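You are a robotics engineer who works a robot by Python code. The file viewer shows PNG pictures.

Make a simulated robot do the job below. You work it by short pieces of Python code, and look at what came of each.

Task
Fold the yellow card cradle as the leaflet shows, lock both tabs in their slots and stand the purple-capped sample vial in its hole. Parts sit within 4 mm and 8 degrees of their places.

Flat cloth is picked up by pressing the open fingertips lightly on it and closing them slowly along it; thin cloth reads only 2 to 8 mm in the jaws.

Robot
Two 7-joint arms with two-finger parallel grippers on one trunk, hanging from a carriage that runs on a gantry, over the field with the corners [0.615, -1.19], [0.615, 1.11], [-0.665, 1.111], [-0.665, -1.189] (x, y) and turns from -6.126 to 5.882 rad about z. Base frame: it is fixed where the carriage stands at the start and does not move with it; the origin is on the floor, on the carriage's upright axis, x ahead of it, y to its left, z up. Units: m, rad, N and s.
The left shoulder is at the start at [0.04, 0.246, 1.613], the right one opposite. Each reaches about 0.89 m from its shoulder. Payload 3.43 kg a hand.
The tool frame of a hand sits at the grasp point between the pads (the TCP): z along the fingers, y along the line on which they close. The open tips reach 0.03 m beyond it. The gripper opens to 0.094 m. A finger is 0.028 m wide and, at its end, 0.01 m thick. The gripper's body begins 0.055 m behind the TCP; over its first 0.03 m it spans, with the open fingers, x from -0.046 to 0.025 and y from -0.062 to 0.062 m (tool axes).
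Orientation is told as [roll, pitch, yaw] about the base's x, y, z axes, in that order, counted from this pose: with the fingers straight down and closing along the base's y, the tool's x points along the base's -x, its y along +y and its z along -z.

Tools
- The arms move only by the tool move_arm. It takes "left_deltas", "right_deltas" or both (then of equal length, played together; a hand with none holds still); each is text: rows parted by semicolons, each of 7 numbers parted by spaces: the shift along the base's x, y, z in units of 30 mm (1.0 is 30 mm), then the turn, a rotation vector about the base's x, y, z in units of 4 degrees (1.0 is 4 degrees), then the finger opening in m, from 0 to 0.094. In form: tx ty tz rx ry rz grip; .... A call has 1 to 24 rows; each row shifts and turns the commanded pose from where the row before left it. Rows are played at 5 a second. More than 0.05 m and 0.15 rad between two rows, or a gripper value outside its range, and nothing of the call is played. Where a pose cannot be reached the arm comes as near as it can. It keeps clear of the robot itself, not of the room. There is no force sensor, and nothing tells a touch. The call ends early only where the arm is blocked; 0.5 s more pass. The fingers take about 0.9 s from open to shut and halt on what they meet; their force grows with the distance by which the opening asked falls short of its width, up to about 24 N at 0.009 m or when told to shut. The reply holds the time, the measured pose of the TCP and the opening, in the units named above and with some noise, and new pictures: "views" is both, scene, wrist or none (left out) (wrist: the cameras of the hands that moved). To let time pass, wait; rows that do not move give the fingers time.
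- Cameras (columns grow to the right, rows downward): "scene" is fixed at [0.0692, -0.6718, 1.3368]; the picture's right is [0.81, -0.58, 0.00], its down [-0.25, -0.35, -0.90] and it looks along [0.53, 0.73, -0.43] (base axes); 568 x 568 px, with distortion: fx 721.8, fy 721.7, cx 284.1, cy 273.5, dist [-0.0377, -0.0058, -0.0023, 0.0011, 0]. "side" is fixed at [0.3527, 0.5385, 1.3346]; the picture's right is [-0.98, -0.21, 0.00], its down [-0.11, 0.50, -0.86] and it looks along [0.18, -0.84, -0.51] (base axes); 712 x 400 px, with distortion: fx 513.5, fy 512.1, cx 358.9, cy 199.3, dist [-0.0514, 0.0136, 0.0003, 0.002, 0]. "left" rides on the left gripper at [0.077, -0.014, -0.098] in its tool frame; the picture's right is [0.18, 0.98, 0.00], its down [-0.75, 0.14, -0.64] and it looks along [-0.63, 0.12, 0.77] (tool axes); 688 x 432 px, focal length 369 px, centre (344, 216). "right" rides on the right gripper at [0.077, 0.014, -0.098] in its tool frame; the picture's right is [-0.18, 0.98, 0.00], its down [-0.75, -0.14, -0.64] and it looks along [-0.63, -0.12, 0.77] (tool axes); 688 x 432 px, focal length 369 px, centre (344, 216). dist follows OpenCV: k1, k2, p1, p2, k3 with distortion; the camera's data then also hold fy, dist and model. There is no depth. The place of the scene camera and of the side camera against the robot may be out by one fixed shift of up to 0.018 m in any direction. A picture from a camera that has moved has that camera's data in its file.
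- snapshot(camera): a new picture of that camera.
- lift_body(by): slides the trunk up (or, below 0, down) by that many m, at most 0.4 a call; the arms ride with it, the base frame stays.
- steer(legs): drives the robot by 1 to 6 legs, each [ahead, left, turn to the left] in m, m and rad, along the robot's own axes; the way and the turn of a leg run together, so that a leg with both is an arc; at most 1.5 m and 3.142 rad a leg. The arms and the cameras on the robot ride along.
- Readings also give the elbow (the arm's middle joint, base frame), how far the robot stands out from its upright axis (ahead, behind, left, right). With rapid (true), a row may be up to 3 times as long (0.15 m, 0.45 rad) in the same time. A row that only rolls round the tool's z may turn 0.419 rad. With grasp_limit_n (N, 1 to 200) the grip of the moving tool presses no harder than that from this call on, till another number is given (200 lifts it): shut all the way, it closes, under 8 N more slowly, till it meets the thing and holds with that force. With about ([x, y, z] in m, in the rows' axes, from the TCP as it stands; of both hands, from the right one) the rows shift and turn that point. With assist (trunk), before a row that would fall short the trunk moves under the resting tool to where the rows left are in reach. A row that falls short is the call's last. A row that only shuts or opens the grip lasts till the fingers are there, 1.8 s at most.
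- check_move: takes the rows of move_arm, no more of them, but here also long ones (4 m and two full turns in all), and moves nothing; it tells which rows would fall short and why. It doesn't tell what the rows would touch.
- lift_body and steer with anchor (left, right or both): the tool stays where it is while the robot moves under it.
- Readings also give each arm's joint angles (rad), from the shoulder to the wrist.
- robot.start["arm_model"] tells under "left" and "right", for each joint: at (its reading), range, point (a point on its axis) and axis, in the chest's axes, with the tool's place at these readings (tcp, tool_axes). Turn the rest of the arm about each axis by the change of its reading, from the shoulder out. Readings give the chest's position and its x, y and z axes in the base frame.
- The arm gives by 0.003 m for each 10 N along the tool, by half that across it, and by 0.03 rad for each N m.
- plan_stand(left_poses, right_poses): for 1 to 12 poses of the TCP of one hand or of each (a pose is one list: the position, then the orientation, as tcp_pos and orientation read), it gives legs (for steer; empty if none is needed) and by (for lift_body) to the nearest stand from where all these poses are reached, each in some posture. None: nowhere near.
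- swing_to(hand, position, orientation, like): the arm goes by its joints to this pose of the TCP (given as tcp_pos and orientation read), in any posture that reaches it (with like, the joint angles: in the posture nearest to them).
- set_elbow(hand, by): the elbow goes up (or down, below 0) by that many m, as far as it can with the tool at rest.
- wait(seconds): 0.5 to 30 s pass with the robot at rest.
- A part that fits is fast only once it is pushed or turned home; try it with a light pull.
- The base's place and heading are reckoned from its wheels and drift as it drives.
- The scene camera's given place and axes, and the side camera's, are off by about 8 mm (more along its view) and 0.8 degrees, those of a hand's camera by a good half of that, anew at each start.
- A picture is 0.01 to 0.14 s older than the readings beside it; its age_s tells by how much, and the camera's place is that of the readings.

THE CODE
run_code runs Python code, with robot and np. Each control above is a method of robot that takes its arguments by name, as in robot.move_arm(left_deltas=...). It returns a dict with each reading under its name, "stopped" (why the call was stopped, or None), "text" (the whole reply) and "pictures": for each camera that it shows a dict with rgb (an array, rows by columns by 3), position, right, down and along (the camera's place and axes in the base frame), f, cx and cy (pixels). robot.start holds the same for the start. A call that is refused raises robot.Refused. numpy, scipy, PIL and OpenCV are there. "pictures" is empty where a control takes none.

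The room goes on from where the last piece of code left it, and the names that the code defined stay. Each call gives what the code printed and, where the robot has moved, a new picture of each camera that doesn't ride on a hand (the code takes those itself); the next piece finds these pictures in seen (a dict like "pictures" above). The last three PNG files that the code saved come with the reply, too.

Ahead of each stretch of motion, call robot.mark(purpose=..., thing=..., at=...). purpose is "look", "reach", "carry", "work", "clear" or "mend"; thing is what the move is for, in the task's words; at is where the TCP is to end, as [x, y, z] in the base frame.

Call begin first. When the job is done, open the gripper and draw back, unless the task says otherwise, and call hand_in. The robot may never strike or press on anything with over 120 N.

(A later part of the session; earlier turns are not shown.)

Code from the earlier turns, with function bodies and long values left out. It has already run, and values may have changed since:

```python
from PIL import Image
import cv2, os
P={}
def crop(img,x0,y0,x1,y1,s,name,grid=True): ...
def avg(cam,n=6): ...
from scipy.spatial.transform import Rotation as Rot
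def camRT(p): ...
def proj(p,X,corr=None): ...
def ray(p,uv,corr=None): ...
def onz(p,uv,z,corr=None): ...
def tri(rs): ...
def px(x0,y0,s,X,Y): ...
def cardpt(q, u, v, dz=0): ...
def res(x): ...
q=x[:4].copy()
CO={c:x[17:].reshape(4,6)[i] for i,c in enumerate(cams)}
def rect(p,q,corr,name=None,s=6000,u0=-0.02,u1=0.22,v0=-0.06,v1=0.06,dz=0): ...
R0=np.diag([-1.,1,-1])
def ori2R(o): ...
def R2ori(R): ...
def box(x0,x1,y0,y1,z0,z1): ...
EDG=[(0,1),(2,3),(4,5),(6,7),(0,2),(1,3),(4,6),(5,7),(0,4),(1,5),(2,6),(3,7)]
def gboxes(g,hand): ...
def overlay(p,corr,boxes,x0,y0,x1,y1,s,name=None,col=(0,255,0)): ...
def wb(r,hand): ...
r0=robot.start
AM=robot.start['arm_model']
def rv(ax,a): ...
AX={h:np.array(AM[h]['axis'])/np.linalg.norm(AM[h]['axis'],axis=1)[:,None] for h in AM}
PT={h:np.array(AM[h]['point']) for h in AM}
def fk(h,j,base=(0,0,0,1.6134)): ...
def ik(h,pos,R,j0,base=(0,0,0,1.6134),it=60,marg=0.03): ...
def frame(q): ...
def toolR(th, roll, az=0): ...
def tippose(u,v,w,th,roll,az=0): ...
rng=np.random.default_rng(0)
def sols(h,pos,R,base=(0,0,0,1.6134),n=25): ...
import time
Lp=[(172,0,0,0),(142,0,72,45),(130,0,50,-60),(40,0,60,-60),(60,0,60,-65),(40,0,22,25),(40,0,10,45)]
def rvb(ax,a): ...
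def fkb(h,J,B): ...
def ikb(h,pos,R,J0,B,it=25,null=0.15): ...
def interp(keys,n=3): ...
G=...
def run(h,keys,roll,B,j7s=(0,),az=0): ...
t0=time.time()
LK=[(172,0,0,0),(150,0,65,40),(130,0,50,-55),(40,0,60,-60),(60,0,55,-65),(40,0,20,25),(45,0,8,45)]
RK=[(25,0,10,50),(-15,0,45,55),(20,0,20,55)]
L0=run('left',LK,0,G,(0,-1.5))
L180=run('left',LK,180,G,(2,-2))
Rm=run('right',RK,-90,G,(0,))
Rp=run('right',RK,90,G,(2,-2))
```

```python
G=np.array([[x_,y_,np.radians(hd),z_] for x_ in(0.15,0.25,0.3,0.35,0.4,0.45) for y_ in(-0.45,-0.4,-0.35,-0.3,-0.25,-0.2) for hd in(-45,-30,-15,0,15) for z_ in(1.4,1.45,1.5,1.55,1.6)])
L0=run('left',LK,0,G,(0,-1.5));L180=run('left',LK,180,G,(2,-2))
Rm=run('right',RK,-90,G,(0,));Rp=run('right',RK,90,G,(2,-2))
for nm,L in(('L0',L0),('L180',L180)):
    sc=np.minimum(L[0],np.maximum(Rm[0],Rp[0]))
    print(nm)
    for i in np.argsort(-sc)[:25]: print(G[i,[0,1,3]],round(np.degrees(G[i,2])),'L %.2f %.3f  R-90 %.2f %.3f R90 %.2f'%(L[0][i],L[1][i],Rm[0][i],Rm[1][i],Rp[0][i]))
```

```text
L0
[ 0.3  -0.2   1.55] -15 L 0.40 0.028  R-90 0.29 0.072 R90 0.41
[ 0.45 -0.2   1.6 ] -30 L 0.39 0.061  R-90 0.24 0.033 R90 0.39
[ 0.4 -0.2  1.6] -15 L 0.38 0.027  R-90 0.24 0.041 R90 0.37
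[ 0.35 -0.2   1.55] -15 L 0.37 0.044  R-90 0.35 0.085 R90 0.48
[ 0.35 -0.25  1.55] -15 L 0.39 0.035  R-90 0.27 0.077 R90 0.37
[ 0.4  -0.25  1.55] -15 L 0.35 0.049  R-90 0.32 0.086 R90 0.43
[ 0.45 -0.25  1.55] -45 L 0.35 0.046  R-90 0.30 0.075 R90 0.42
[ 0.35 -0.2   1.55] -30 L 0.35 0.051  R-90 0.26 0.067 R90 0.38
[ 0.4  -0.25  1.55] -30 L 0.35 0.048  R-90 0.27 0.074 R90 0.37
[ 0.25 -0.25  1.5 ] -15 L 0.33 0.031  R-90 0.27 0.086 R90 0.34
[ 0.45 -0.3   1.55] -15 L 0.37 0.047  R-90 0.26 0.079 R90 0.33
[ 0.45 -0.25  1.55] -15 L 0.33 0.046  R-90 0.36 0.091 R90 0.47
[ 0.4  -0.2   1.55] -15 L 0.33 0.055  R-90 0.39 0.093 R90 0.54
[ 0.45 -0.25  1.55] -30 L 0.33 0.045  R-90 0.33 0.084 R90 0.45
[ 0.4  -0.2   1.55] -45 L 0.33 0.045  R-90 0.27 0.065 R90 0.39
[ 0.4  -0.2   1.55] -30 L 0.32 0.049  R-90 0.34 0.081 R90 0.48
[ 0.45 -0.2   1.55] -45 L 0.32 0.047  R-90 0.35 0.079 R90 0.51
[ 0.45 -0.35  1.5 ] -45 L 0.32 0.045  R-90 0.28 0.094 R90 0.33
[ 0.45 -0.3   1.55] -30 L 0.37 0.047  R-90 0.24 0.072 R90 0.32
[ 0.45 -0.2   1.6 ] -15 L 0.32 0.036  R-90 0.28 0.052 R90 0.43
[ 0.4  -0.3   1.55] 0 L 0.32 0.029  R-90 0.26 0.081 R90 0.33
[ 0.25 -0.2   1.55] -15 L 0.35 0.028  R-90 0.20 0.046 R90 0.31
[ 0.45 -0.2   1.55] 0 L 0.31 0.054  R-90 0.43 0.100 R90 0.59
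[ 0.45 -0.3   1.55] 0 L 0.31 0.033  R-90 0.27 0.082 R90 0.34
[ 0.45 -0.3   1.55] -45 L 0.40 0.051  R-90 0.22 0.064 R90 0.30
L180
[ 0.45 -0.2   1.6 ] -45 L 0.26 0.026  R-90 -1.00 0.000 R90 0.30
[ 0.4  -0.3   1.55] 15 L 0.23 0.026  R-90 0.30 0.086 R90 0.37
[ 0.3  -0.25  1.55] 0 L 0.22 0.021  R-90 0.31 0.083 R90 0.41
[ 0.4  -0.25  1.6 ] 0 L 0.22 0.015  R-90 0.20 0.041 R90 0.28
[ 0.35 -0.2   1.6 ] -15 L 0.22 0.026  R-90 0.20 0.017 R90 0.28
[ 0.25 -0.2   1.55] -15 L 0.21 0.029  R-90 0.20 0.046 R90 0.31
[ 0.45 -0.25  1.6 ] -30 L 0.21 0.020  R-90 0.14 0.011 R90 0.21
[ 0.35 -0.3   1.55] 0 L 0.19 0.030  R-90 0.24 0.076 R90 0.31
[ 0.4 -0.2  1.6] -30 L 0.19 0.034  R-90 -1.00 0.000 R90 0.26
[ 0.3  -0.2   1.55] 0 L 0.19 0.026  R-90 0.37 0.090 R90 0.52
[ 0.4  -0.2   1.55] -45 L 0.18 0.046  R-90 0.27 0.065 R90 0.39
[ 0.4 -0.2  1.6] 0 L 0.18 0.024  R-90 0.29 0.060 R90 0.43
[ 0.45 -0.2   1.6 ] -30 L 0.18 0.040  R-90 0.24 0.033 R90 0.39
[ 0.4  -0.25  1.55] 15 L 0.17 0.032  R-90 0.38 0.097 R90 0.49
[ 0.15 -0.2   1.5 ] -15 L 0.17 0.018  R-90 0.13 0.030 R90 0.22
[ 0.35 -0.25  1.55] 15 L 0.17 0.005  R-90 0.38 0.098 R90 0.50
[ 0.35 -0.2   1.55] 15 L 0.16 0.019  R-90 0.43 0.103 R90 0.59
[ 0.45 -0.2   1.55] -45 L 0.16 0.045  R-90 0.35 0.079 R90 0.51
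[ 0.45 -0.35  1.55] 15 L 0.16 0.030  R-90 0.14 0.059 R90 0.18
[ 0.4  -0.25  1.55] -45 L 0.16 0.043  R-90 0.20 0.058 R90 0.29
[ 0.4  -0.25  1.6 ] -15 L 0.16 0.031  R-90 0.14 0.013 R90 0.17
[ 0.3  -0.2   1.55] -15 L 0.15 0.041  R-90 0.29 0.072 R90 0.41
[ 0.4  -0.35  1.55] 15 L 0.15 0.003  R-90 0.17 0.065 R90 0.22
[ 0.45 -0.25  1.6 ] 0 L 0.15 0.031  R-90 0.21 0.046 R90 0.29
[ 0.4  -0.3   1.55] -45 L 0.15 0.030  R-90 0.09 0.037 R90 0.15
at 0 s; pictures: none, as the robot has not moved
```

```python
def path(h,keys,roll,base,j0=None,az=0,pr=True):
    B=np.array([base]);J=np.array([AM[h]['at']],float) if j0 is None else np.array([j0],float)
    if j0 is None: J[:,6]=0;J[:,1]=0.6;J[:,2]=0.5*(-1 if h=='left' else 1);J[:,5]=-1
    out=[]
    for i,k in enumerate(interp(keys)):
        J,ok,marg,pts,sv=ikb(h,*tippose(*k,roll,az),J,B,it=40 if i==0 else 15)
        if any(np.allclose(k,kk) for kk in keys):
            out.append((J[0].copy(),pts[0]))
            if pr: print(h,np.round(k),ok[0],np.round(J[0],2),'m %.2f sv %.3f'%(marg[0],sv[0]),'elb',np.round(pts[0,3],2),'j5',np.round(pts[0,4],2))
    return out
base=(0.38,-0.19,np.radians(-22),1.54)
LK=[(172,0,80,0),(172,0,0,0),(135,0,78,50),(170,0,120,0),(130,0,25,-55),(40,0,60,-60),(60,0,55,-65),(40,0,20,25),(45,0,8,45)]
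RK=[(10,0,80,50),(20,0,9,50),(-15,0,45,55),(20,0,20,55),(-52,75,40,0)]
oL=path('left',LK,0,base);oR=path('right',RK,-90,base)
def drawarm(a,p,corr,pts,tcp,col):
    ch=np.vstack([pts[[1,3,4,5]],tcp]);rad=[.06,.06,.05,.04]
    R,t=camRT(p)
    for i in range(4):
        for s in np.linspace(0,1,8):
            X=ch[i]*(1-s)+ch[i+1]*s;d=(X-t)@R[2]
            if d>0.05:
                uv=proj({k:v for k,v in p.items() if k!='dist'},X,corr)[0]
                cv2.circle(a,tuple(np.clip(uv,-5000,5000).astype(int)),int(p['f']*rad[i]/d*(1 if i<3 or s<.6 else .4)),col,1)
rows=[]
for c in('scene','side'):
    ims=[]
    for li,ri in((1,1),(5,1),(7,3)):
        a=P[c]['rgb'].copy()
        drawarm(a,P[c],CO[c],oL[li][1],tippose(*LK[li],0)[0],(255,0,0));drawarm(a,P[c],CO[c],oR[ri][1],tippose(*RK[ri],-90)[0],(0,255,0));ims.append(a)
    Image.fromarray(np.hstack(ims)).save(c+'.png')
rs=[robot.snapshot(camera='side') for i in range(5)]
for r in rs: print({k:r[k] for k in r if k in('t','left_tcp_pos','left_orientation','robot x, y, heading','left_grip_width')})
```

```text
left [172   0  80   0] True [-0.21  1.01 -0.88  1.89 -0.57 -0.83 -0.  ] m 0.62 sv 0.070 elb [0.59 0.29 1.34] j5 [0.66 0.08 1.16]
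left [172.   0.   0.   0.] True [-0.13  0.86 -1.    1.58 -0.4  -0.72 -0.19] m 0.93 sv 0.092 elb [0.58 0.25 1.3 ] j5 [0.65 0.08 1.08]
left [135.   0.  78.  50.] True [ 0.09  0.5  -1.4   1.52 -0.19 -1.89 -0.1 ] m 0.11 sv 0.125 elb [0.59 0.14 1.23] j5 [ 0.57 -0.09  1.06]
left [170.   0. 120.   0.] True [-0.58  0.81 -0.31  2.02 -0.82 -0.97 -0.16] m 0.50 sv 0.052 elb [0.5  0.28 1.32] j5 [0.65 0.09 1.19]
left [130.   0.  25. -55.] True [ 0.02  0.77 -0.97  0.96 -0.85  0.6  -0.49] m 0.62 sv 0.059 elb [0.61 0.21 1.28] j5 [0.73 0.17 1.02]
left [ 40.   0.  60. -60.] True [-0.07  0.77 -0.94  1.25 -0.75  0.49 -0.33] m 0.72 sv 0.082 elb [0.59 0.23 1.28] j5 [0.69 0.11 1.04]
left [ 60.   0.  55. -65.] True [ 0.04  0.75 -1.08  1.07 -0.76  0.71 -0.38] m 0.70 sv 0.067 elb [0.61 0.21 1.27] j5 [0.71 0.13 1.02]
left [40.  0. 20. 25.] True [ 0.06  0.45 -1.34  1.49 -0.29 -1.48 -0.04] m 0.52 sv 0.090 elb [0.58 0.12 1.22] j5 [ 0.56 -0.11  1.06]
left [45.  0.  8. 45.] True [ 0.13  0.2  -1.44  1.11 -0.29 -1.71  0.04] m 0.30 sv 0.111 elb [0.57 0.04 1.2 ] j5 [ 0.54 -0.17  1.01]
right [10  0 80 50] True [-0.27  0.2  -0.84  1.42 -0.44 -0.33  1.22] m 0.60 sv 0.123 elb [ 0.24 -0.45  1.21] j5 [ 0.45 -0.33  1.05]
right [20.  0.  9. 50.] True [-0.12  0.1  -0.96  1.04 -0.37 -0.1   1.21] m 0.50 sv 0.098 elb [ 0.3  -0.43  1.2 ] j5 [ 0.46 -0.32  1.  ]
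right [-15.   0.  45.  55.] True [-0.16  0.26 -0.96  1.25 -0.42 -0.04  1.29] m 0.66 sv 0.110 elb [ 0.27 -0.48  1.21] j5 [ 0.44 -0.36  1.02]
right [20.  0. 20. 55.] True [-0.09  0.14 -1.03  1.04 -0.37  0.03  1.28] m 0.54 sv 0.095 elb [ 0.3  -0.45  1.2 ] j5 [ 0.46 -0.33  1.  ]
right [-52.  75.  40.   0.] True [-0.11  0.09 -1.43  1.37  0.31 -1.25  1.22] m 0.49 sv 0.096 elb [ 0.29 -0.42  1.2 ] j5 [ 0.42 -0.19  1.09]
{}
{}
{}
{}
{}
at 0 s; pictures: scene.png
```

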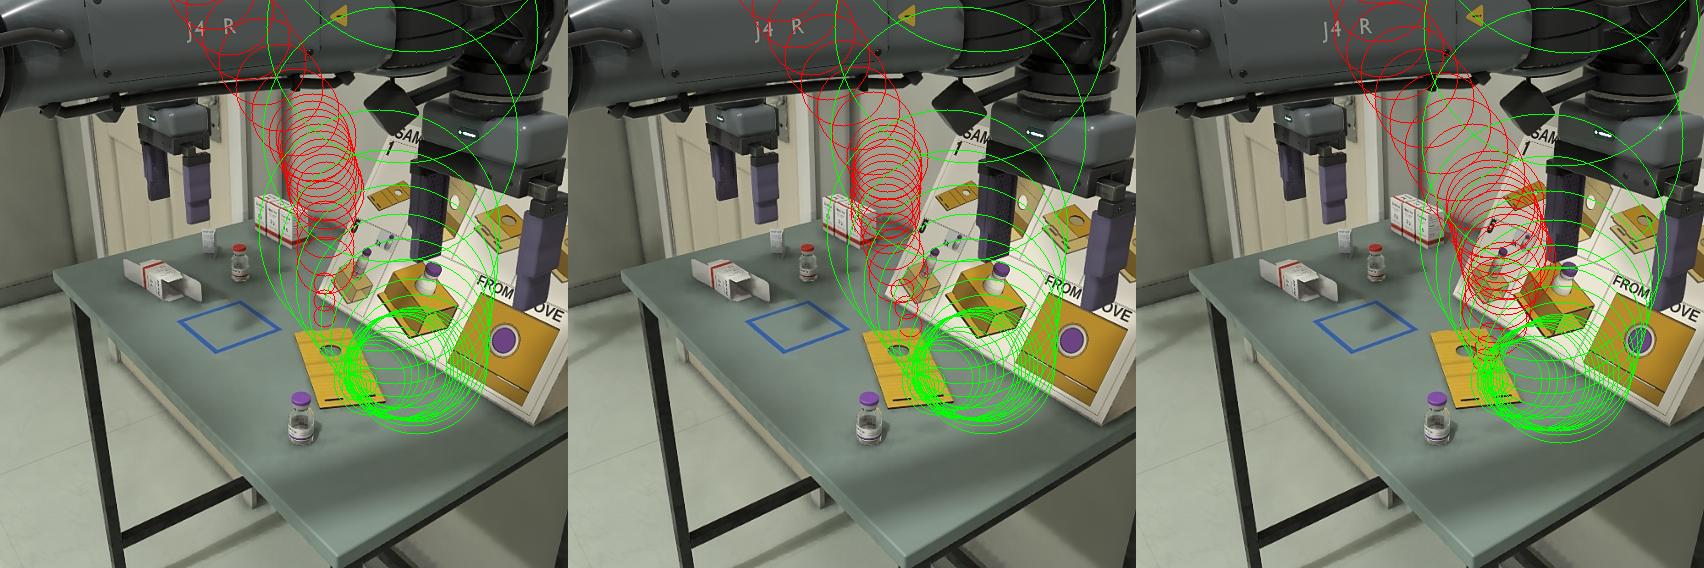

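```python
ps=[robot.snapshot(camera='left')['pictures']['left'] for i in range(8)]
print(np.array([p['position'] for p in ps]));print(np.array([p['along'] for p in ps]))
print(robot.snapshot(camera='left').keys())
def cyl(c,r,z,n=40): a=np.linspace(0,2*np.pi,n);return np.c_[c[0]+r*np.cos(a),c[1]+r*np.sin(a),np.full(n,z)]
def drawl(p,corr,lines,x0,y0,x1,y1,s,name=None,col=(0,255,0)):
    a=cv2.resize(p['rgb'][y0:y1,x0:x1],None,fx=s,fy=s,interpolation=cv2.INTER_CUBIC).copy()
    for l in lines:
        uv=(proj(p,l,corr)-[x0,y0]+.5)*s
        cv2.polylines(a,[np.round(uv*16).astype(np.int32)],False,col,1,cv2.LINE_AA,4)
    if name: Image.fromarray(a).save(name)
    return a
vc=np.array([0.4696,-0.1392])
ls=[cyl(vc,.011,.861),cyl(vc,.011,.856),cyl(vc,.014,.835),cyl(vc,.014,.801)]
Image.fromarray(np.hstack([drawl(P['scene'],CO['scene'],ls,275,385,325,455,12),drawl(P['side'],CO['side'],ls,347,225,397,295,12)])).save('a.png')
print('red vial',onz(P['scene'],(240,277),0.8005,CO['scene']),'cartons',onz(P['scene'],(292,249),0.8005,CO['scene']),'open carton',onz(P['scene'],(201,301),0.8005,CO['scene']))
```

```text
[[0.3756 0.0838 1.146 ]
 [0.3756 0.0838 1.146 ]
 [0.3756 0.0838 1.146 ]
 [0.3756 0.0838 1.146 ]
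 [0.3756 0.0838 1.146 ]
 [0.3756 0.0838 1.146 ]
 [0.3756 0.0838 1.146 ]
 [0.3756 0.0838 1.146 ]]
[[ 0.6316  0.117  -0.7664]
 [ 0.6316  0.117  -0.7664]
 [ 0.6316  0.117  -0.7664]
 [ 0.6316  0.117  -0.7664]
 [ 0.6316  0.117  -0.7664]
 [ 0.6316  0.117  -0.7664]
 [ 0.6316  0.117  -0.7664]
 [ 0.6316  0.117  -0.7664]]
dict_keys(['stopped', 'text', 'taken', 'pictures'])
red vial [0.6443 0.2673 0.8005] cartons [0.7852 0.3099 0.8005] open carton [0.5471 0.2304 0.8005]
at 0 s; pictures: a.png
```

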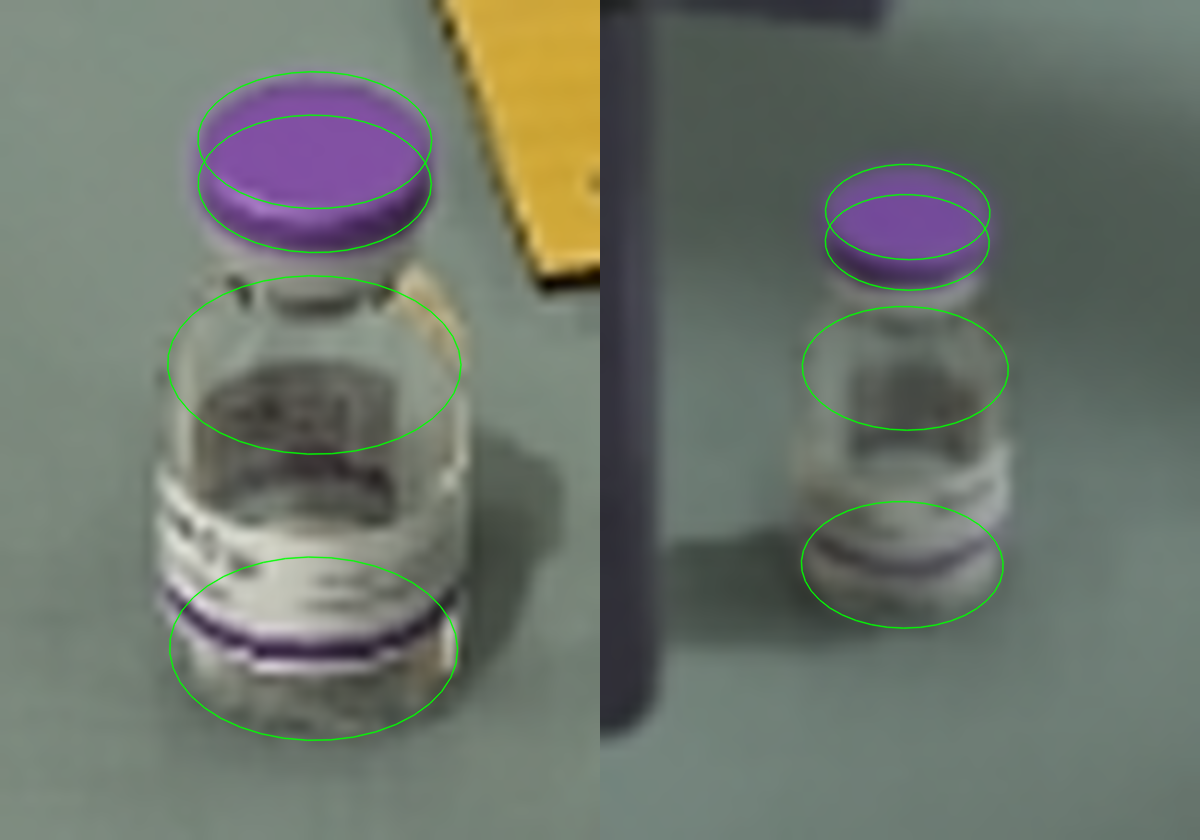

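```python
from scipy.spatial.transform import Slerp
CMD={'left':[np.array([0.4525,0.0995,1.0472]),R0.copy(),0.094],'right':[np.array([0.4779,-0.3516,1.1186]),R0.copy(),0.094]}
def show(r):
    if r['stopped']: print('STOPPED',r['stopped'])
    U,V,W,O=frame(q)
    for h in('left','right'):
        p=np.array(r[h+'_tcp_pos']);R=ori2R(r[h+'_orientation']);tip=p+0.03*R[:,2]-O
        print(h,p,'tip uvw',np.round(1000*np.array([tip@U,tip@V,tip@W]),1),'err mm',np.round(1000*(p-CMD[h][0]),1),'deg',np.round(np.degrees(Rot.from_matrix(R@CMD[h][1].T).as_rotvec()),1),'g',r[h+'_grip_width'],'j',np.round(r[h+'_joint angles'],2))
    print('t',r['t'],'base',r['robot x, y, heading'],'chest',r['chest position'])
def lin(a,b,n,ease=True):
    # a,b: (pos,R,grip)
    s=np.arange(1,n+1)/n
    if ease and n>2: s=0.5*s+0.5*(1-np.cos(np.pi*s))/2
    w=Rot.from_matrix(b[1]@a[1].T).as_rotvec()
    return [(a[0]+(b[0]-a[0])*k,Rot.from_rotvec(w*k).as_matrix()@a[1],a[2]+(b[2]-a[2])*k) for k in s]
def rowsof(h,poses):
    p,R,g=CMD[h];out=[]
    for pp,RR,gg in poses:
        d=(pp-p)/0.03;w=np.degrees(Rot.from_matrix(RR@R.T).as_rotvec())/4
        out.append(' '.join('%.5f'%v for v in np.r_[d,w,np.clip(gg,0,0.094)]));p,R=pp,RR
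    return '; '.join(out)
def args(left,right):
    a={}
    if left is not None and right is not None:
        n=max(len(left),len(right));left=left+[left[-1]]*(n-len(left));right=right+[right[-1]]*(n-len(right))
    if left is not None:a['left_deltas']=rowsof('left',left)
    if right is not None:a['right_deltas']=rowsof('right',right)
    return a
def chk(left=None,right=None):
    r=robot.check_move(**args(left,right));print(r['text']);return r
LOG=[]
def go(left=None,right=None,**kw):
    global last
    r=robot.move_arm(**args(left,right),**kw)
    if left is not None:CMD['left']=list(left[-1])
    if right is not None:CMD['right']=list(right[-1])
    last=r;LOG.append(r);show(r);return r
def TP(u,v,w,th,roll,g,az=0): return (*tippose(u,v,w,th,roll,az),g)
robot.mark(purpose='reach',thing='yellow card cradle',at=[0.55,0.04,0.99])
r=robot.lift_body(by=-0.06);
for h in CMD: CMD[h][0]=CMD[h][0]+[0,0,-0.06]
show(r);print(r['text'])
Lt=(np.array([0.55,0.04,0.98]),toolR(0,0),0.094);Rt=TP(0,0,110,50,-90,0.0)
print(np.degrees(Rot.from_matrix(Rt[1]@CMD['right'][1].T).magnitude()),Rt[0])
chk(lin(CMD['left'],Lt,18),lin(CMD['right'],Rt,18));
```

```text
left [0.4523 0.0991 0.9867] tip uvw [153.4 196.7 153.9] err mm [-0.2 -0.4 -0.5] deg [ 0.1 -0.1 -0.1] g 0.0939 j [ 0.13 -0.04 -0.33  1.39 -0.05 -1.53  0.38]
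right [ 0.4784 -0.3508  1.0602] tip uvw [-237.9  -26.8  227.4] err mm [0.5 0.8 1.6] deg [ 0.1 -0.1  0. ] g 0.094 j [ 0.17  0.04  0.23  1.56  0.01 -1.73 -0.24]
t 1.3 base [0.0003, 0.0014, -0.006] chest [0.0005, 0.0003, 1.5539]
t: 1.3
left_tcp_pos: [0.4523, 0.0991, 0.9867]
left_orientation: [0.001, -0.001, -0.001]
left_grip_width: 0.0939
left_joint angles: [0.133, -0.044, -0.332, 1.393, -0.047, -1.532, 0.382]
left_elbow: [0.1155, 0.2216, 1.221]
right_tcp_pos: [0.4784, -0.3508, 1.0602]
right_orientation: [0.001, -0.001, 0.0]
right_grip_width: 0.094
right_joint angles: [0.166, 0.04, 0.229, 1.555, 0.009, -1.726, -0.241]
right_elbow: [0.1264, -0.2652, 1.2225]
trunk travel left (down, up): [-0.706, 0.075]
robot x, y, heading: [0.0003, 0.0014, -0.006]
stands out: [0.525, 0.094, 0.306, 0.413]
chest position: [0.0005, 0.0003, 1.5539]
chest axes: [[1.0, 0.0, 0.0001], [0.0, 1.0, 0.0], [-0.0001, 0.0, 1.0]]
56.14777311836221 [ 0.55   -0.1464  0.9321]
every row is in reach
at 1 s; pictures: scene, side
```

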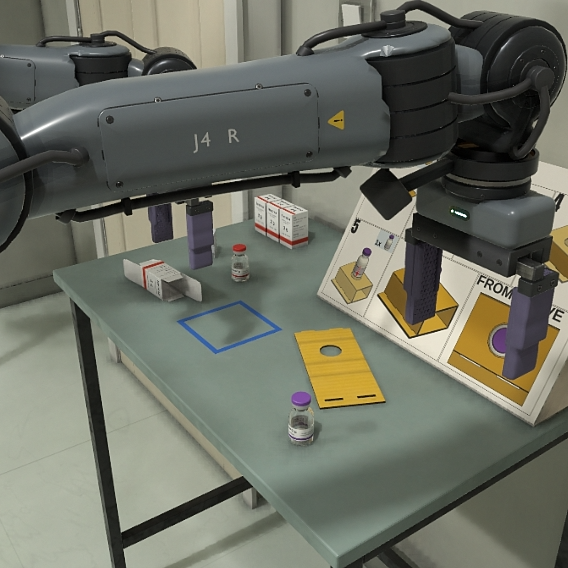

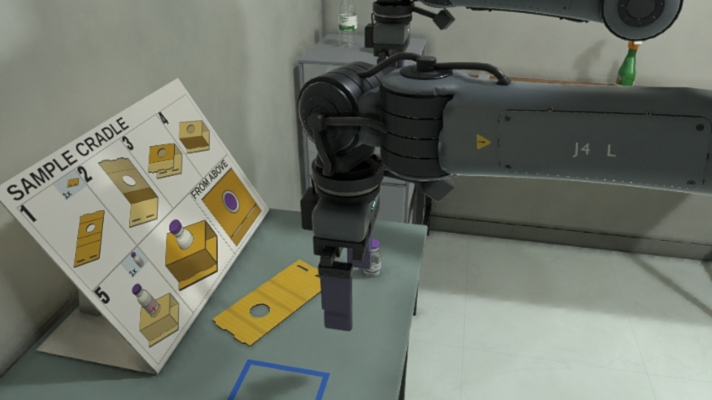

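```python
VIEWS=[]
def look(cams=('left','right'),n=3,tag=''):
    out={}
    for c in cams:
        p=avg(c,n);p['tag']=tag;p['cam']=c;p['r']={k:v for k,v in last.items() if k not in('pictures','text')};VIEWS.append(p);out[c]=p
    return out
last=r;V1=look(tag='low')
robot.mark(purpose='reach',thing='yellow card cradle',at=[0.55,0.04,0.98])
r=go(lin(CMD['left'],Lt,18),lin(CMD['right'],Rt,18))
V2=look(tag='pre')
for V_ in(V1,V2):
  for h in V_:
    p=V_[h];Rt_=ori2R(p['r'][h+'_orientation']);print(h,Rt_.T@(p['position']-p['r'][h+'_tcp_pos']),Rt_.T@p['along'],Rt_.T@p['right'])
Image.fromarray(np.vstack([V2['left']['rgb'],V2['right']['rgb']])).resize((1032,1296),Image.LANCZOS).save('a.png')
```

```text
left [0.5502 0.0405 0.9795] tip uvw [144.5  82.8 146.7] err mm [ 0.2  0.5 -0.5] deg [-0.1 -0.3  0.1] g 0.0939 j [ 0.71 -0.09 -0.55  0.59 -0.74 -1.15 -0.84]
right [ 0.5505 -0.1443  0.9334] tip uvw [  2.1   0.5 111.3] err mm [0.5 2.1 1.3] deg [ 0.2  0.2 -0.2] g 0.0001 j [ 0.48 -0.17  0.93  0.65 -0.7  -1.02  0.26]
t 6.3 base [0.0003, 0.0014, -0.006] chest [0.0004, 0.0003, 1.5543]
left [ 0.0767 -0.0141 -0.0984] [-0.6308  0.1191  0.7669] [0.1862 0.9825 0.0006]
right [ 0.0777  0.0159 -0.0979] [-0.631  -0.1202  0.7663] [-0.1849  0.9827  0.0019]
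left [ 0.0772 -0.0141 -0.0988] [-0.6304  0.1182  0.7672] [0.1865 0.9824 0.0019]
right [ 0.078   0.0123 -0.1001] [-0.6315 -0.1199  0.7661] [-0.1854  0.9826  0.001 ]
at 6 s; pictures: scene, side, a.png
```

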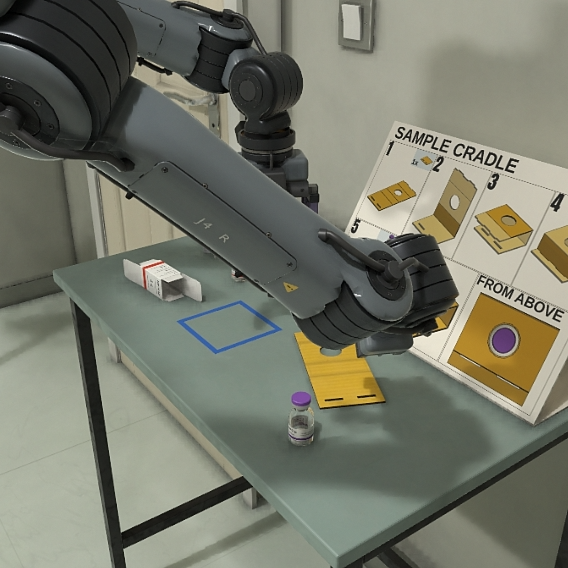

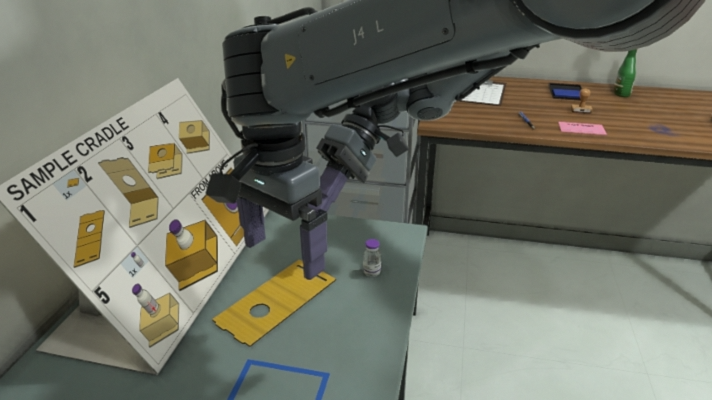

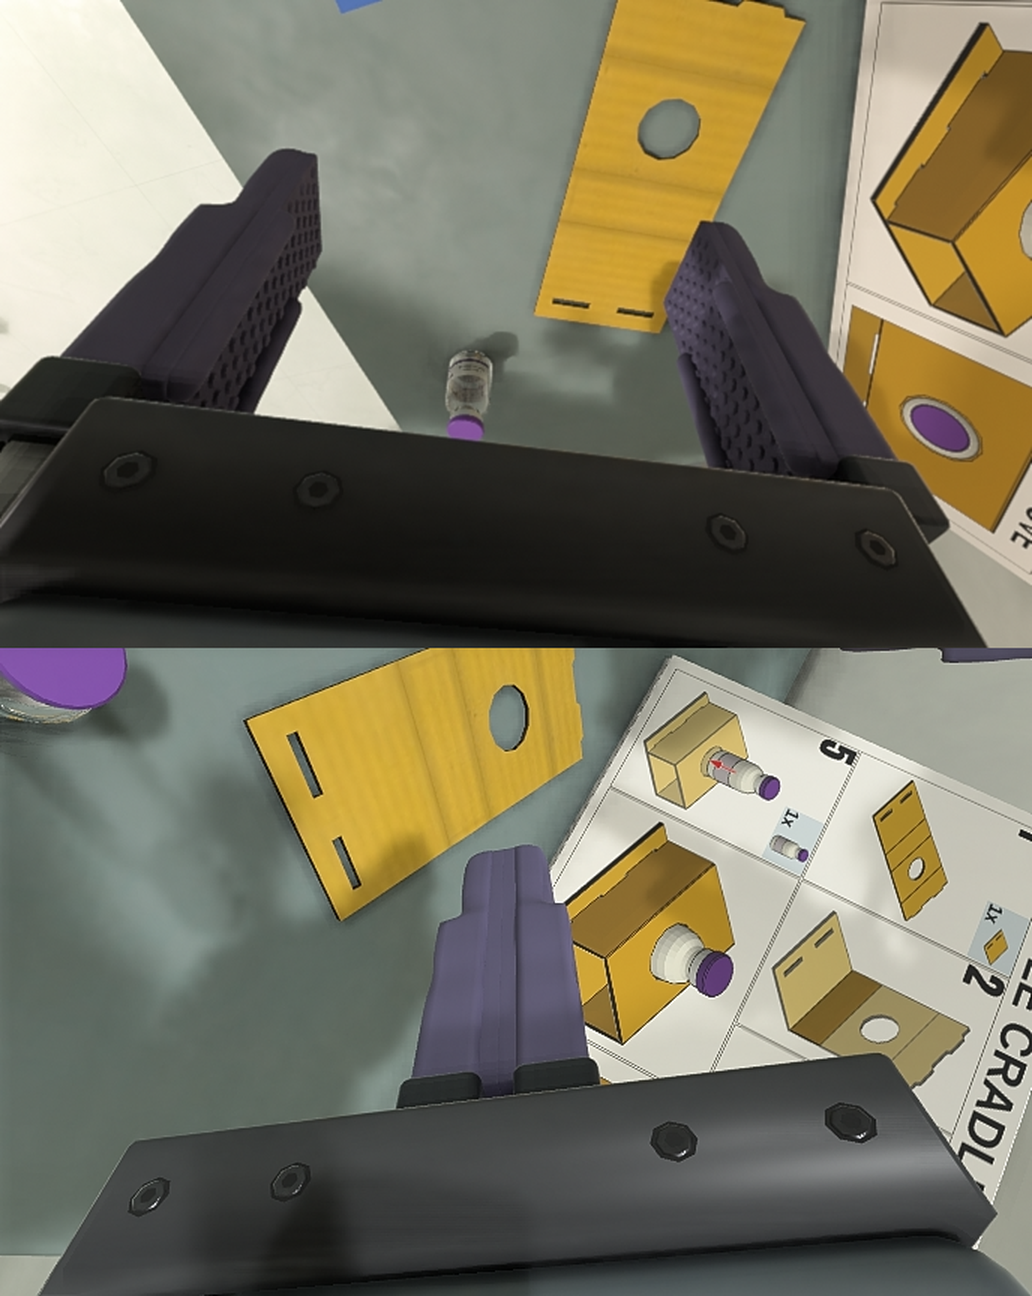

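```python
V2.update(look(('scene','side'),tag='pre'))
robot.mark(purpose='reach',thing='yellow card cradle',at=[0.55,0.04,0.98])
r=robot.steer(legs=[[0.4274,-0.1424,-0.384]],anchor='both');last=r
show(r);print(r['text'])
```

```text
left [0.5501 0.0407 0.9794] tip uvw [144.7  83.2 146.6] err mm [ 0.1  0.7 -0.6] deg [ 0.2  0.1 -0.3] g 0.0939 j [ 0.58 -0.02 -0.51  0.82 -0.88 -1.23 -0.72]
right [ 0.5498 -0.1459  0.9336] tip uvw [  0.3   0.4 111.5] err mm [-0.2  0.5  1.5] deg [-0.1  0.1 -0.2] g 0.0001 j [ 0.41 -0.25  0.91  0.78 -0.75 -1.05  0.3 ]
t 7.8 base [0.025, -0.0081, -0.027] chest [0.0251, -0.0085, 1.5533]
t: 7.8
left_tcp_pos: [0.5501, 0.0407, 0.9794]
left_orientation: [-0.003, 0.003, -2.037]
left_grip_width: 0.0939
left_joint angles: [0.585, -0.016, -0.51, 0.817, -0.876, -1.234, -0.721]
left_elbow: [0.2817, 0.2109, 1.2881]
right_tcp_pos: [0.5498, -0.1459, 0.9336]
right_orientation: [0.871, 0.001, -0.464]
right_grip_width: 0.0001
right_joint angles: [0.407, -0.246, 0.911, 0.775, -0.747, -1.051, 0.298]
right_elbow: [0.2104, -0.1979, 1.2535]
trunk travel left (down, up): [-0.706, 0.075]
robot x, y, heading: [0.025, -0.0081, -0.027]
stands out: [0.586, 0.094, 0.312, 0.328]
chest position: [0.0251, -0.0085, 1.5533]
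chest axes: [[0.9997, -0.0227, 0.0001], [0.0227, 0.9997, 0.0], [-0.0001, 0.0, 1.0]]
cut short: leg 1
at 8 s; pictures: scene, side
```

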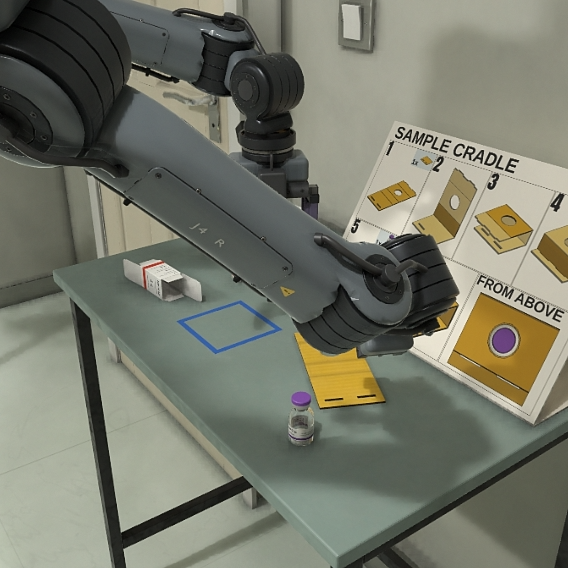

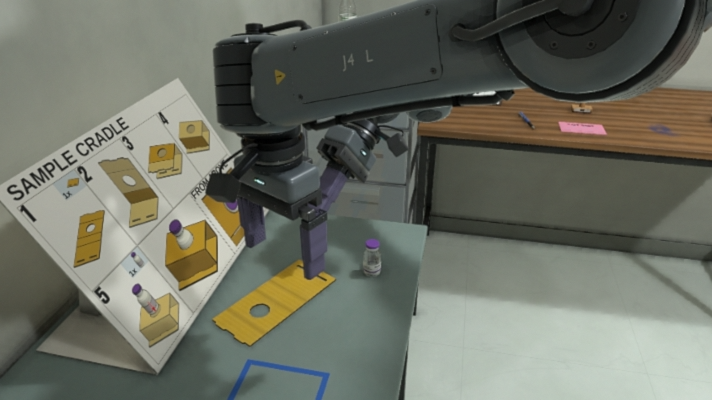

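```python
def curbase(r): 
    c=r['chest position'];ax=r['chest axes'][0];return (c[0],c[1],np.arctan2(ax[1],ax[0]),c[2])
def manifold(h,pos,R,base,n=300):
    rg=np.array(AM[h]['range']);J=rng.uniform(rg[:,0],rg[:,1],(n,7))*0.8+0.2*rg.mean(1)
    J,ok,marg,pts,sv=ikb(h,pos,R,J,np.tile(base,(n,1)),it=50,null=0)
    ok&=marg>0.02
    return J[ok],pts[ok],marg[ok],sv[ok]
b0=np.array(curbase(r));b1=np.array([0.39,-0.22,-0.384,1.5533])
for h in('right','left'):
  for s in(0,0.25,0.5,0.75,1):
    J,pts,m,sv=manifold(h,CMD[h][0],CMD[h][1],b0+(b1-b0)*s)
    o=np.argsort(J[:,2]);print(h,s,len(o))
    for i in o[np.linspace(0,len(o)-1,7).astype(int)]: print('   ',np.round(J[i],2),'elb',np.round(pts[i,3],2),'m %.2f sv %.3f'%(m[i],sv[i]))
```

```text
right 0 118
    [ 0.98  0.38 -2.36  0.87  0.4   0.31  2.98] elb [ 0.31 -0.37  1.36] m 0.03 sv 0.073
    [ 0.69  0.48 -1.46  0.89 -0.28  0.34  2.22] elb [ 0.26 -0.39  1.31] m 0.78 sv 0.078
    [ 0.5   0.37 -0.84  0.78 -0.69  0.17  1.72] elb [ 0.23 -0.36  1.28] m 0.75 sv 0.061
    [ 0.43  0.24 -0.41  0.69 -0.88 -0.06  1.38] elb [ 0.22 -0.33  1.26] m 0.59 sv 0.053
    [ 0.38  0.    0.36  0.63 -0.96 -0.61  0.82] elb [ 0.21 -0.27  1.25] m 0.40 sv 0.056
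    [ 0.41 -0.23  0.9   0.75 -0.76 -1.03  0.31] elb [ 0.21 -0.21  1.25] m 0.17 sv 0.075
    [ 1.01 -0.07  2.54  0.62  0.97 -0.45 -2.2 ] elb [ 0.33 -0.25  1.35] m 0.03 sv 0.052
right 0.25 96
    [ 1.05  0.29 -2.5   1.16  0.44  0.05  2.93] elb [ 0.39 -0.42  1.37] m 0.06 sv 0.101
    [ 0.58  0.49 -1.46  1.18 -0.24  0.11  2.17] elb [ 0.29 -0.46  1.29] m 0.84 sv 0.105
    [ 0.41  0.44 -1.1   1.16 -0.46  0.04  1.92] elb [ 0.25 -0.44  1.27] m 0.84 sv 0.100
    [ 0.33  0.4  -0.93  1.14 -0.56 -0.01  1.8 ] elb [ 0.24 -0.43  1.25] m 0.80 sv 0.098
    [ 0.2   0.25 -0.54  1.09 -0.76 -0.17  1.51] elb [ 0.21 -0.39  1.23] m 0.65 sv 0.095
    [ 0.11  0.03 -0.1   1.04 -0.92 -0.44  1.17] elb [ 0.2  -0.33  1.22] m 0.44 sv 0.094
    [ 1.08 -0.36  2.51  1.03  0.97 -0.65 -2.35] elb [ 0.41 -0.24  1.38] m 0.04 sv 0.095
right 0.5 85
    [ 1.01  0.2  -2.53  1.34  0.44 -0.15  2.82] elb [ 0.45 -0.47  1.35] m 0.04 sv 0.118
    [ 0.7   0.43 -1.9   1.36  0.05 -0.05  2.35] elb [ 0.37 -0.51  1.3 ] m 0.65 sv 0.121
    [ 0.41  0.45 -1.4   1.36 -0.24 -0.08  2.01] elb [ 0.3  -0.51  1.26] m 0.85 sv 0.120
    [ 0.17  0.36 -0.97  1.34 -0.48 -0.16  1.72] elb [ 0.25 -0.47  1.23] m 0.76 sv 0.117
    [ 0.03  0.24 -0.67  1.31 -0.64 -0.27  1.5 ] elb [ 0.22 -0.43  1.22] m 0.64 sv 0.115
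    [-0.12 -0.04 -0.2   1.27 -0.84 -0.51  1.11] elb [ 0.19 -0.34  1.21] m 0.36 sv 0.113
    [-0.16 -0.33  0.21  1.25 -0.92 -0.79  0.73] elb [ 0.2  -0.26  1.23] m 0.08 sv 0.102
right 0.75 102
    [ 0.89  0.14 -2.49  1.44  0.43 -0.29  2.65] elb [ 0.5  -0.51  1.32] m 0.07 sv 0.124
    [ 0.47  0.39 -1.77  1.47  0.01 -0.19  2.1 ] elb [ 0.37 -0.55  1.26] m 0.79 sv 0.130
    [ 0.18  0.39 -1.33  1.46 -0.23 -0.22  1.79] elb [ 0.3  -0.53  1.23] m 0.79 sv 0.128
    [-0.03  0.3  -0.98  1.45 -0.41 -0.28  1.54] elb [ 0.25 -0.49  1.22] m 0.70 sv 0.125
    [-0.17  0.19 -0.73  1.43 -0.54 -0.36  1.34] elb [ 0.22 -0.45  1.22] m 0.59 sv 0.122
    [-0.33 -0.05 -0.36  1.41 -0.71 -0.52  1.02] elb [ 0.2  -0.37  1.22] m 0.36 sv 0.114
    [-0.42 -0.38  0.05  1.39 -0.82 -0.77  0.6 ] elb [ 0.21 -0.27  1.25] m 0.03 sv 0.096
right 1 77
    [ 0.76  0.04 -2.53  1.48  0.47 -0.42  2.51] elb [ 0.53 -0.54  1.29] m 0.03 sv 0.117
    [ 0.54  0.24 -2.16  1.5   0.28 -0.32  2.19] elb [ 0.46 -0.57  1.26] m 0.40 sv 0.123
    [ 0.24  0.35 -1.71  1.51  0.04 -0.28  1.84] elb [ 0.37 -0.57  1.23] m 0.75 sv 0.127
    [-0.03  0.33 -1.32  1.5  -0.16 -0.3   1.56] elb [ 0.3  -0.54  1.22] m 0.74 sv 0.126
    [-0.24  0.25 -1.01  1.5  -0.33 -0.34  1.32] elb [ 0.26 -0.49  1.22] m 0.65 sv 0.122
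    [-0.42  0.1  -0.7   1.48 -0.48 -0.42  1.06] elb [ 0.22 -0.43  1.23] m 0.51 sv 0.117
    [-0.62 -0.24 -0.25  1.46 -0.67 -0.63  0.6 ] elb [ 0.21 -0.32  1.27] m 0.17 sv 0.103
left 0 141
    [ 1.34 -0.11 -2.54  0.91 -0.64  0.31  0.86] elb [0.39 0.17 1.45] m 0.02 sv 0.072
    [ 1.08  0.02 -1.78  0.71 -1.06 -0.16  0.26] elb [0.37 0.21 1.39] m 0.40 sv 0.054
    [ 0.96  0.04 -1.39  0.65 -1.13 -0.47  0.02] elb [0.35 0.21 1.36] m 0.34 sv 0.054
    [ 0.81  0.04 -0.98  0.67 -1.11 -0.81 -0.25] elb [0.33 0.22 1.33] m 0.35 sv 0.062
    [ 0.63 -0.   -0.57  0.78 -0.94 -1.17 -0.62] elb [0.29 0.21 1.29] m 0.40 sv 0.077
    [ 0.44 -0.09 -0.36  0.96 -0.44 -1.39 -1.22] elb [0.24 0.19 1.26] m 0.31 sv 0.097
    [ 0.48 -0.38 -0.1   0.8   0.9  -1.21 -2.61] elb [0.24 0.1  1.29] m 0.02 sv 0.077
left 0.25 165
    [ 1.44  0.21 -2.52  1.49 -0.59 -0.07  0.96] elb [0.52 0.2  1.48] m 0.05 sv 0.120
    [ 1.    0.48 -1.71  1.41 -1.06 -0.43  0.5 ] elb [0.46 0.28 1.38] m 0.40 sv 0.119
    [ 0.64  0.46 -1.11  1.35 -1.28 -0.77  0.22] elb [0.4  0.28 1.31] m 0.19 sv 0.110
    [ 0.46  0.37 -0.79  1.32 -1.35 -0.98  0.06] elb [0.36 0.26 1.27] m 0.11 sv 0.092
    [ 0.08 -0.12 -0.33  1.4   1.07 -1.47 -2.65] elb [0.24 0.12 1.22] m 0.28 sv 0.072
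    [ 0.01  0.01 -0.22  1.53 -0.18 -1.53 -1.52] elb [0.22 0.17 1.21] m 0.41 sv 0.106
    [ 0.08  0.04 -0.15  1.45 -0.86 -1.51 -0.91] elb [0.24 0.18 1.22] m 0.44 sv 0.085
left 0.5 137
    [ 1.4   0.5  -2.54  1.85 -0.56 -0.39  0.95] elb [0.62 0.2  1.48] m 0.03 sv 0.110
    [ 0.88  0.8  -1.76  1.81 -0.96 -0.6   0.6 ] elb [0.53 0.3  1.39] m 0.50 sv 0.098
    [ 0.53  0.8  -1.27  1.78 -1.14 -0.75  0.43] elb [0.48 0.31 1.34] m 0.33 sv 0.087
    [ 0.22  0.7  -0.83  1.75 -1.29 -0.91  0.27] elb [0.42 0.3  1.29] m 0.18 sv 0.073
    [-0.27 -0.   -0.26  1.79  1.06 -1.49 -2.64] elb [0.23 0.12 1.22] m 0.36 sv 0.051
    [-0.18  0.13  0.03  1.73 -1.41 -1.44 -0.42] elb [0.28 0.17 1.22] m 0.05 sv 0.031
    [-0.25  0.06  0.08  1.78 -1.14 -1.48 -0.75] elb [0.25 0.15 1.22] m 0.33 sv 0.047
left 0.75 161
    [ 1.23  0.82 -2.55  2.07 -0.44 -0.7   0.77] elb [0.69 0.22 1.45] m 0.02 sv 0.071
    [ 0.68  1.07 -1.81  2.06 -0.69 -0.79  0.48] elb [0.6 0.3 1.4] m 0.46 sv 0.066
    [ 0.05  1.06 -1.05  2.04 -0.85 -0.88  0.27] elb [0.51 0.32 1.36] m 0.47 sv 0.059
    [-0.28  0.92 -0.61  2.03 -0.95 -0.96  0.09] elb [0.45 0.31 1.33] m 0.48 sv 0.052
    [-0.69 -0.2   0.09  2.07  0.42 -1.34 -2.35] elb [0.21 0.05 1.28] m 0.20 sv 0.044
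    [-0.67  0.15  0.15  2.04 -0.87 -1.29 -0.92] elb [0.25 0.16 1.27] m 0.47 sv 0.036
    [ 2.85  2.23  2.54  2.03 -0.95 -0.96  0.08] elb [0.45 0.31 1.33] m 0.02 sv 0.052
left 1 116
    [ 0.87  1.09 -2.54  2.15  0.07 -0.88  0.26] elb [0.74 0.22 1.42] m 0.02 sv 0.051
    [ 0.5   1.23 -2.09  2.15 -0.01 -0.88  0.1 ] elb [0.68 0.26 1.42] m 0.36 sv 0.051
    [-0.    1.27 -1.52  2.15 -0.07 -0.88 -0.04] elb [0.64 0.28 1.42] m 0.36 sv 0.051
    [-0.52  1.21 -0.93  2.15 -0.14 -0.89 -0.18] elb [0.58 0.3  1.42] m 0.36 sv 0.050
    [-1.09  0.6  -0.06  2.15 -0.36 -0.95 -0.78] elb [0.37 0.26 1.39] m 0.07 sv 0.046
    [-1.04 -0.15  0.34  2.15 -0.46 -1.06 -1.54] elb [0.25 0.06 1.36] m 0.11 sv 0.038
    [ 2.35  2.04  2.54  2.15 -0.19 -0.9  -0.31] elb [0.54 0.3  1.42] m 0.02 sv 0.050
at 8 s; pictures: none, as the robot has not moved
```

```python
jR=np.array(r['right_joint angles'])
for like in ([0.5,0.37,-0.84,0.78,-0.69,0.17,1.72],[0.43,0.24,-0.41,0.69,-0.88,-0.06,1.38]):
    j1,ok=ik('right',CMD['right'][0],CMD['right'][1],like,b0);print(ok,j1)
    for s in np.linspace(0,1,7):
        p,R,pts,_=fk('right',jR+(j1-jR)*s,b0);print(round(s,2),np.round(p,3),np.round(np.degrees(Rot.from_matrix(R@CMD['right'][1].T).as_rotvec())),np.round(pts[4],2))
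# min-norm following of the drive from these postures
for h,j in (('right',[0.5,0.37,-0.84,0.78,-0.69,0.17,1.72]),('left',[1.08,0.02,-1.78,0.71,-1.06,-0.16,0.26]),('left',[0.96,0.04,-1.39,0.65,-1.13,-0.47,0.02])):
    for s in np.linspace(0,1,21):
        j,ok=ik(h,CMD[h][0],CMD[h][1],j,b0+(b1-b0)*s)
        if round(s*20)%4==0: print(h,round(s,2),ok,np.round(j,2))
```

```text
True [ 0.505   0.3676 -0.8382  0.7842 -0.6871  0.1667  1.7203]
0.0 [ 0.549 -0.146  0.933] [-0.  0. -0.] [ 0.41 -0.28  1.07]
0.17 [ 0.605 -0.169  0.96 ] [-6. -4. -5.] [ 0.45 -0.3   1.1 ]
0.33 [ 0.642 -0.172  0.985] [-9. -8. -8.] [ 0.48 -0.31  1.13]
0.5 [ 0.656 -0.161  0.997] [ -9. -11.  -8.] [ 0.49 -0.31  1.14]
0.67 [ 0.645 -0.146  0.992] [ -6. -11.  -6.] [ 0.49 -0.3   1.14]
0.83 [ 0.609 -0.138  0.968] [-3. -8. -3.] [ 0.48 -0.31  1.13]
1.0 [ 0.55  -0.146  0.932] [ 0.  0. -0.] [ 0.46 -0.32  1.11]
True [ 0.4339  0.2441 -0.4062  0.6877 -0.8783 -0.0607  1.3833]
0.0 [ 0.549 -0.146  0.933] [-0.  0. -0.] [ 0.41 -0.28  1.07]
0.17 [ 0.585 -0.159  0.949] [-4. -3. -3.] [ 0.43 -0.3   1.09]
0.33 [ 0.609 -0.162  0.963] [-6. -6. -4.] [ 0.45 -0.31  1.1 ]
0.5 [ 0.617 -0.157  0.969] [-6. -7. -4.] [ 0.47 -0.31  1.11]
0.67 [ 0.61  -0.149  0.966] [-5. -7. -4.] [ 0.47 -0.32  1.11]
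0.83 [ 0.587 -0.144  0.953] [-2. -5. -2.] [ 0.47 -0.32  1.11]
1.0 [ 0.55  -0.146  0.932] [ 0. -0. -0.] [ 0.46 -0.33  1.1 ]
right 0.0 True [ 0.51  0.37 -0.84  0.78 -0.69  0.17  1.72]
right 0.2 True [ 0.34  0.37 -0.84  1.08 -0.62 -0.    1.74]
right 0.4 True [ 0.21  0.36 -0.9   1.26 -0.54 -0.12  1.72]
right 0.6 True [ 0.09  0.34 -0.98  1.39 -0.45 -0.22  1.66]
right 0.8 True [-0.02  0.32 -1.07  1.46 -0.35 -0.28  1.56]
right 1.0 True [-0.13  0.3  -1.18  1.5  -0.24 -0.31  1.45]
left 0.0 True [ 1.08  0.02 -1.78  0.71 -1.06 -0.16  0.26]
left 0.2 True [ 1.04  0.4  -1.74  1.31 -1.06 -0.37  0.48]
left 0.4 True [ 0.96  0.68 -1.78  1.67 -1.   -0.52  0.6 ]
left 0.6 True [ 0.87  0.9  -1.85  1.93 -0.86 -0.66  0.61]
left 0.8 True [ 0.74  1.1  -1.96  2.09 -0.56 -0.81  0.46]
left 1.0 True [ 0.55  1.22 -2.15  2.15 -0.   -0.88  0.11]
left 0.0 True [ 0.96  0.04 -1.39  0.65 -1.13 -0.47  0.02]
left 0.2 True [ 0.81  0.41 -1.35  1.26 -1.2  -0.6   0.29]
left 0.4 True [ 0.67  0.69 -1.35  1.64 -1.17 -0.68  0.43]
left 0.6 True [ 0.52  0.93 -1.39  1.91 -1.   -0.76  0.47]
left 0.8 True [ 0.34  1.14 -1.49  2.09 -0.65 -0.85  0.33]
left 1.0 True [ 0.13  1.27 -1.67  2.15 -0.06 -0.88 -0.  ]
at 8 s; pictures: none, as the robot has not moved
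```

```python
robot.mark(purpose='reach',thing='yellow card cradle',at=[0.55,-0.146,0.932])
r=robot.swing_to(hand='right',position=list(CMD['right'][0]),orientation=list(R2ori(CMD['right'][1])),like=[0.47,0.32,-0.65,0.74,-0.78,0.08,1.58]);show(r)
r=robot.set_elbow(hand='left',by=0.07);show(r);last=r;print(r['left_elbow'],r['right_elbow'])
```

```text
left [0.5499 0.0405 0.9793] tip uvw [144.4  83.4 146.5] err mm [-0.1  0.5 -0.7] deg [ 0.3  0.2 -0.3] g 0.0939 j [ 0.59 -0.02 -0.51  0.81 -0.87 -1.23 -0.72]
right [ 0.5496 -0.1466  0.9318] tip uvw [ -0.4   0.2 109.7] err mm [-0.4 -0.2 -0.3] deg [-0.1 -0.1 -0.1] g 0.0001 j [ 0.45  0.3  -0.59  0.73 -0.8   0.04  1.52]
t 10.8 base [0.025, -0.0082, -0.027] chest [0.0259, -0.0094, 1.5539]
left [0.5507 0.0405 0.9796] tip uvw [144.8  82.6 146.8] err mm [ 0.7  0.5 -0.4] deg [ 0.3  0.  -0.3] g 0.0939 j [ 0.91  0.04 -1.26  0.65 -1.14 -0.58 -0.07]
right [ 0.5497 -0.1454  0.931 ] tip uvw [  0.8   0.6 108.9] err mm [-0.3  1.  -1.1] deg [-0.  -0.3 -0.2] g 0.0001 j [ 0.45  0.3  -0.59  0.74 -0.8   0.04  1.52]
t 12.2 base [0.0251, -0.0082, -0.027] chest [0.0258, -0.0088, 1.5541]
[0.344, 0.2142, 1.3541] [0.2249, -0.3435, 1.2676]
at 12 s; pictures: scene, side
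```

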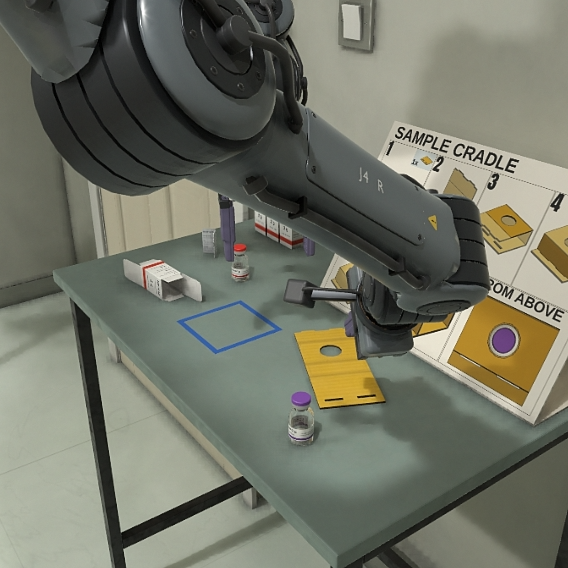

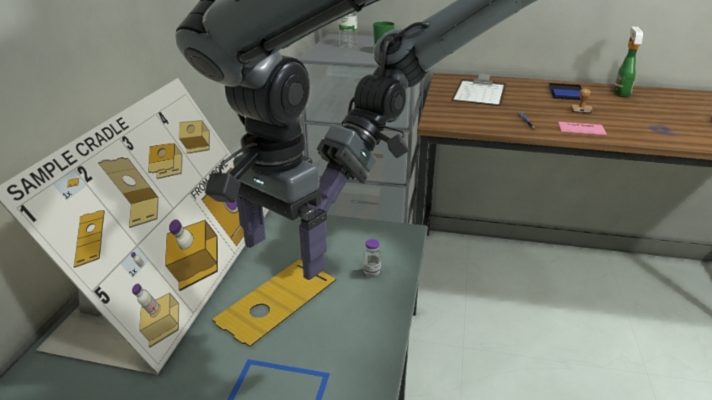

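```python
def legto(r,x_,y_,hd):
    b=curbase(r);ph=hd-b[2];d=rv([0,0,1],-b[2]-ph/2)@np.array([x_-b[0],y_-b[1],0])/np.sinc(ph/2/np.pi);return [float(d[0]),float(d[1]),float(ph)]
leg=legto(r,0.39,-0.21,-0.384);print(leg)
robot.mark(purpose='reach',thing='yellow card cradle',at=[0.55,0.04,0.98])
r=robot.steer(legs=[leg],anchor='both');last=r
show(r);print(r['text'][-400:])
```

```text
[0.39949798272965165, -0.12417738950702735, -0.3612970892884416]
left [0.5501 0.0407 0.9792] tip uvw [144.6  83.3 146.4] err mm [ 0.1  0.7 -0.8] deg [ 0.2  0.3 -0.4] g 0.0939 j [ 0.02  1.25 -1.52  2.15 -0.12 -0.91 -0.  ]
right [ 0.5505 -0.1456  0.9316] tip uvw [  0.9  -0.3 109.4] err mm [ 0.5  0.8 -0.5] deg [-0.2 -0.1 -0.3] g 0.0001 j [-0.26  0.26 -0.96  1.51 -0.35 -0.34  1.3 ]
t 21.1 base [0.3906, -0.209, -0.382] chest [0.3906, -0.2093, 1.5531]
467]
right_grip_width: 0.0001
right_joint angles: [-0.26, 0.257, -0.962, 1.508, -0.353, -0.344, 1.297]
right_elbow: [0.2474, -0.4841, 1.2258]
trunk travel left (down, up): [-0.706, 0.075]
robot x, y, heading: [0.3906, -0.209, -0.382]
stands out: [0.274, 0.106, 0.628, 0.388]
chest position: [0.3906, -0.2093, 1.5531]
chest axes: [[0.9269, -0.3753, 0.0], [0.3753, 0.9269, -0.0001], [0.0001, 0.0, 1.0]]
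at 21 s; pictures: scene, side
```

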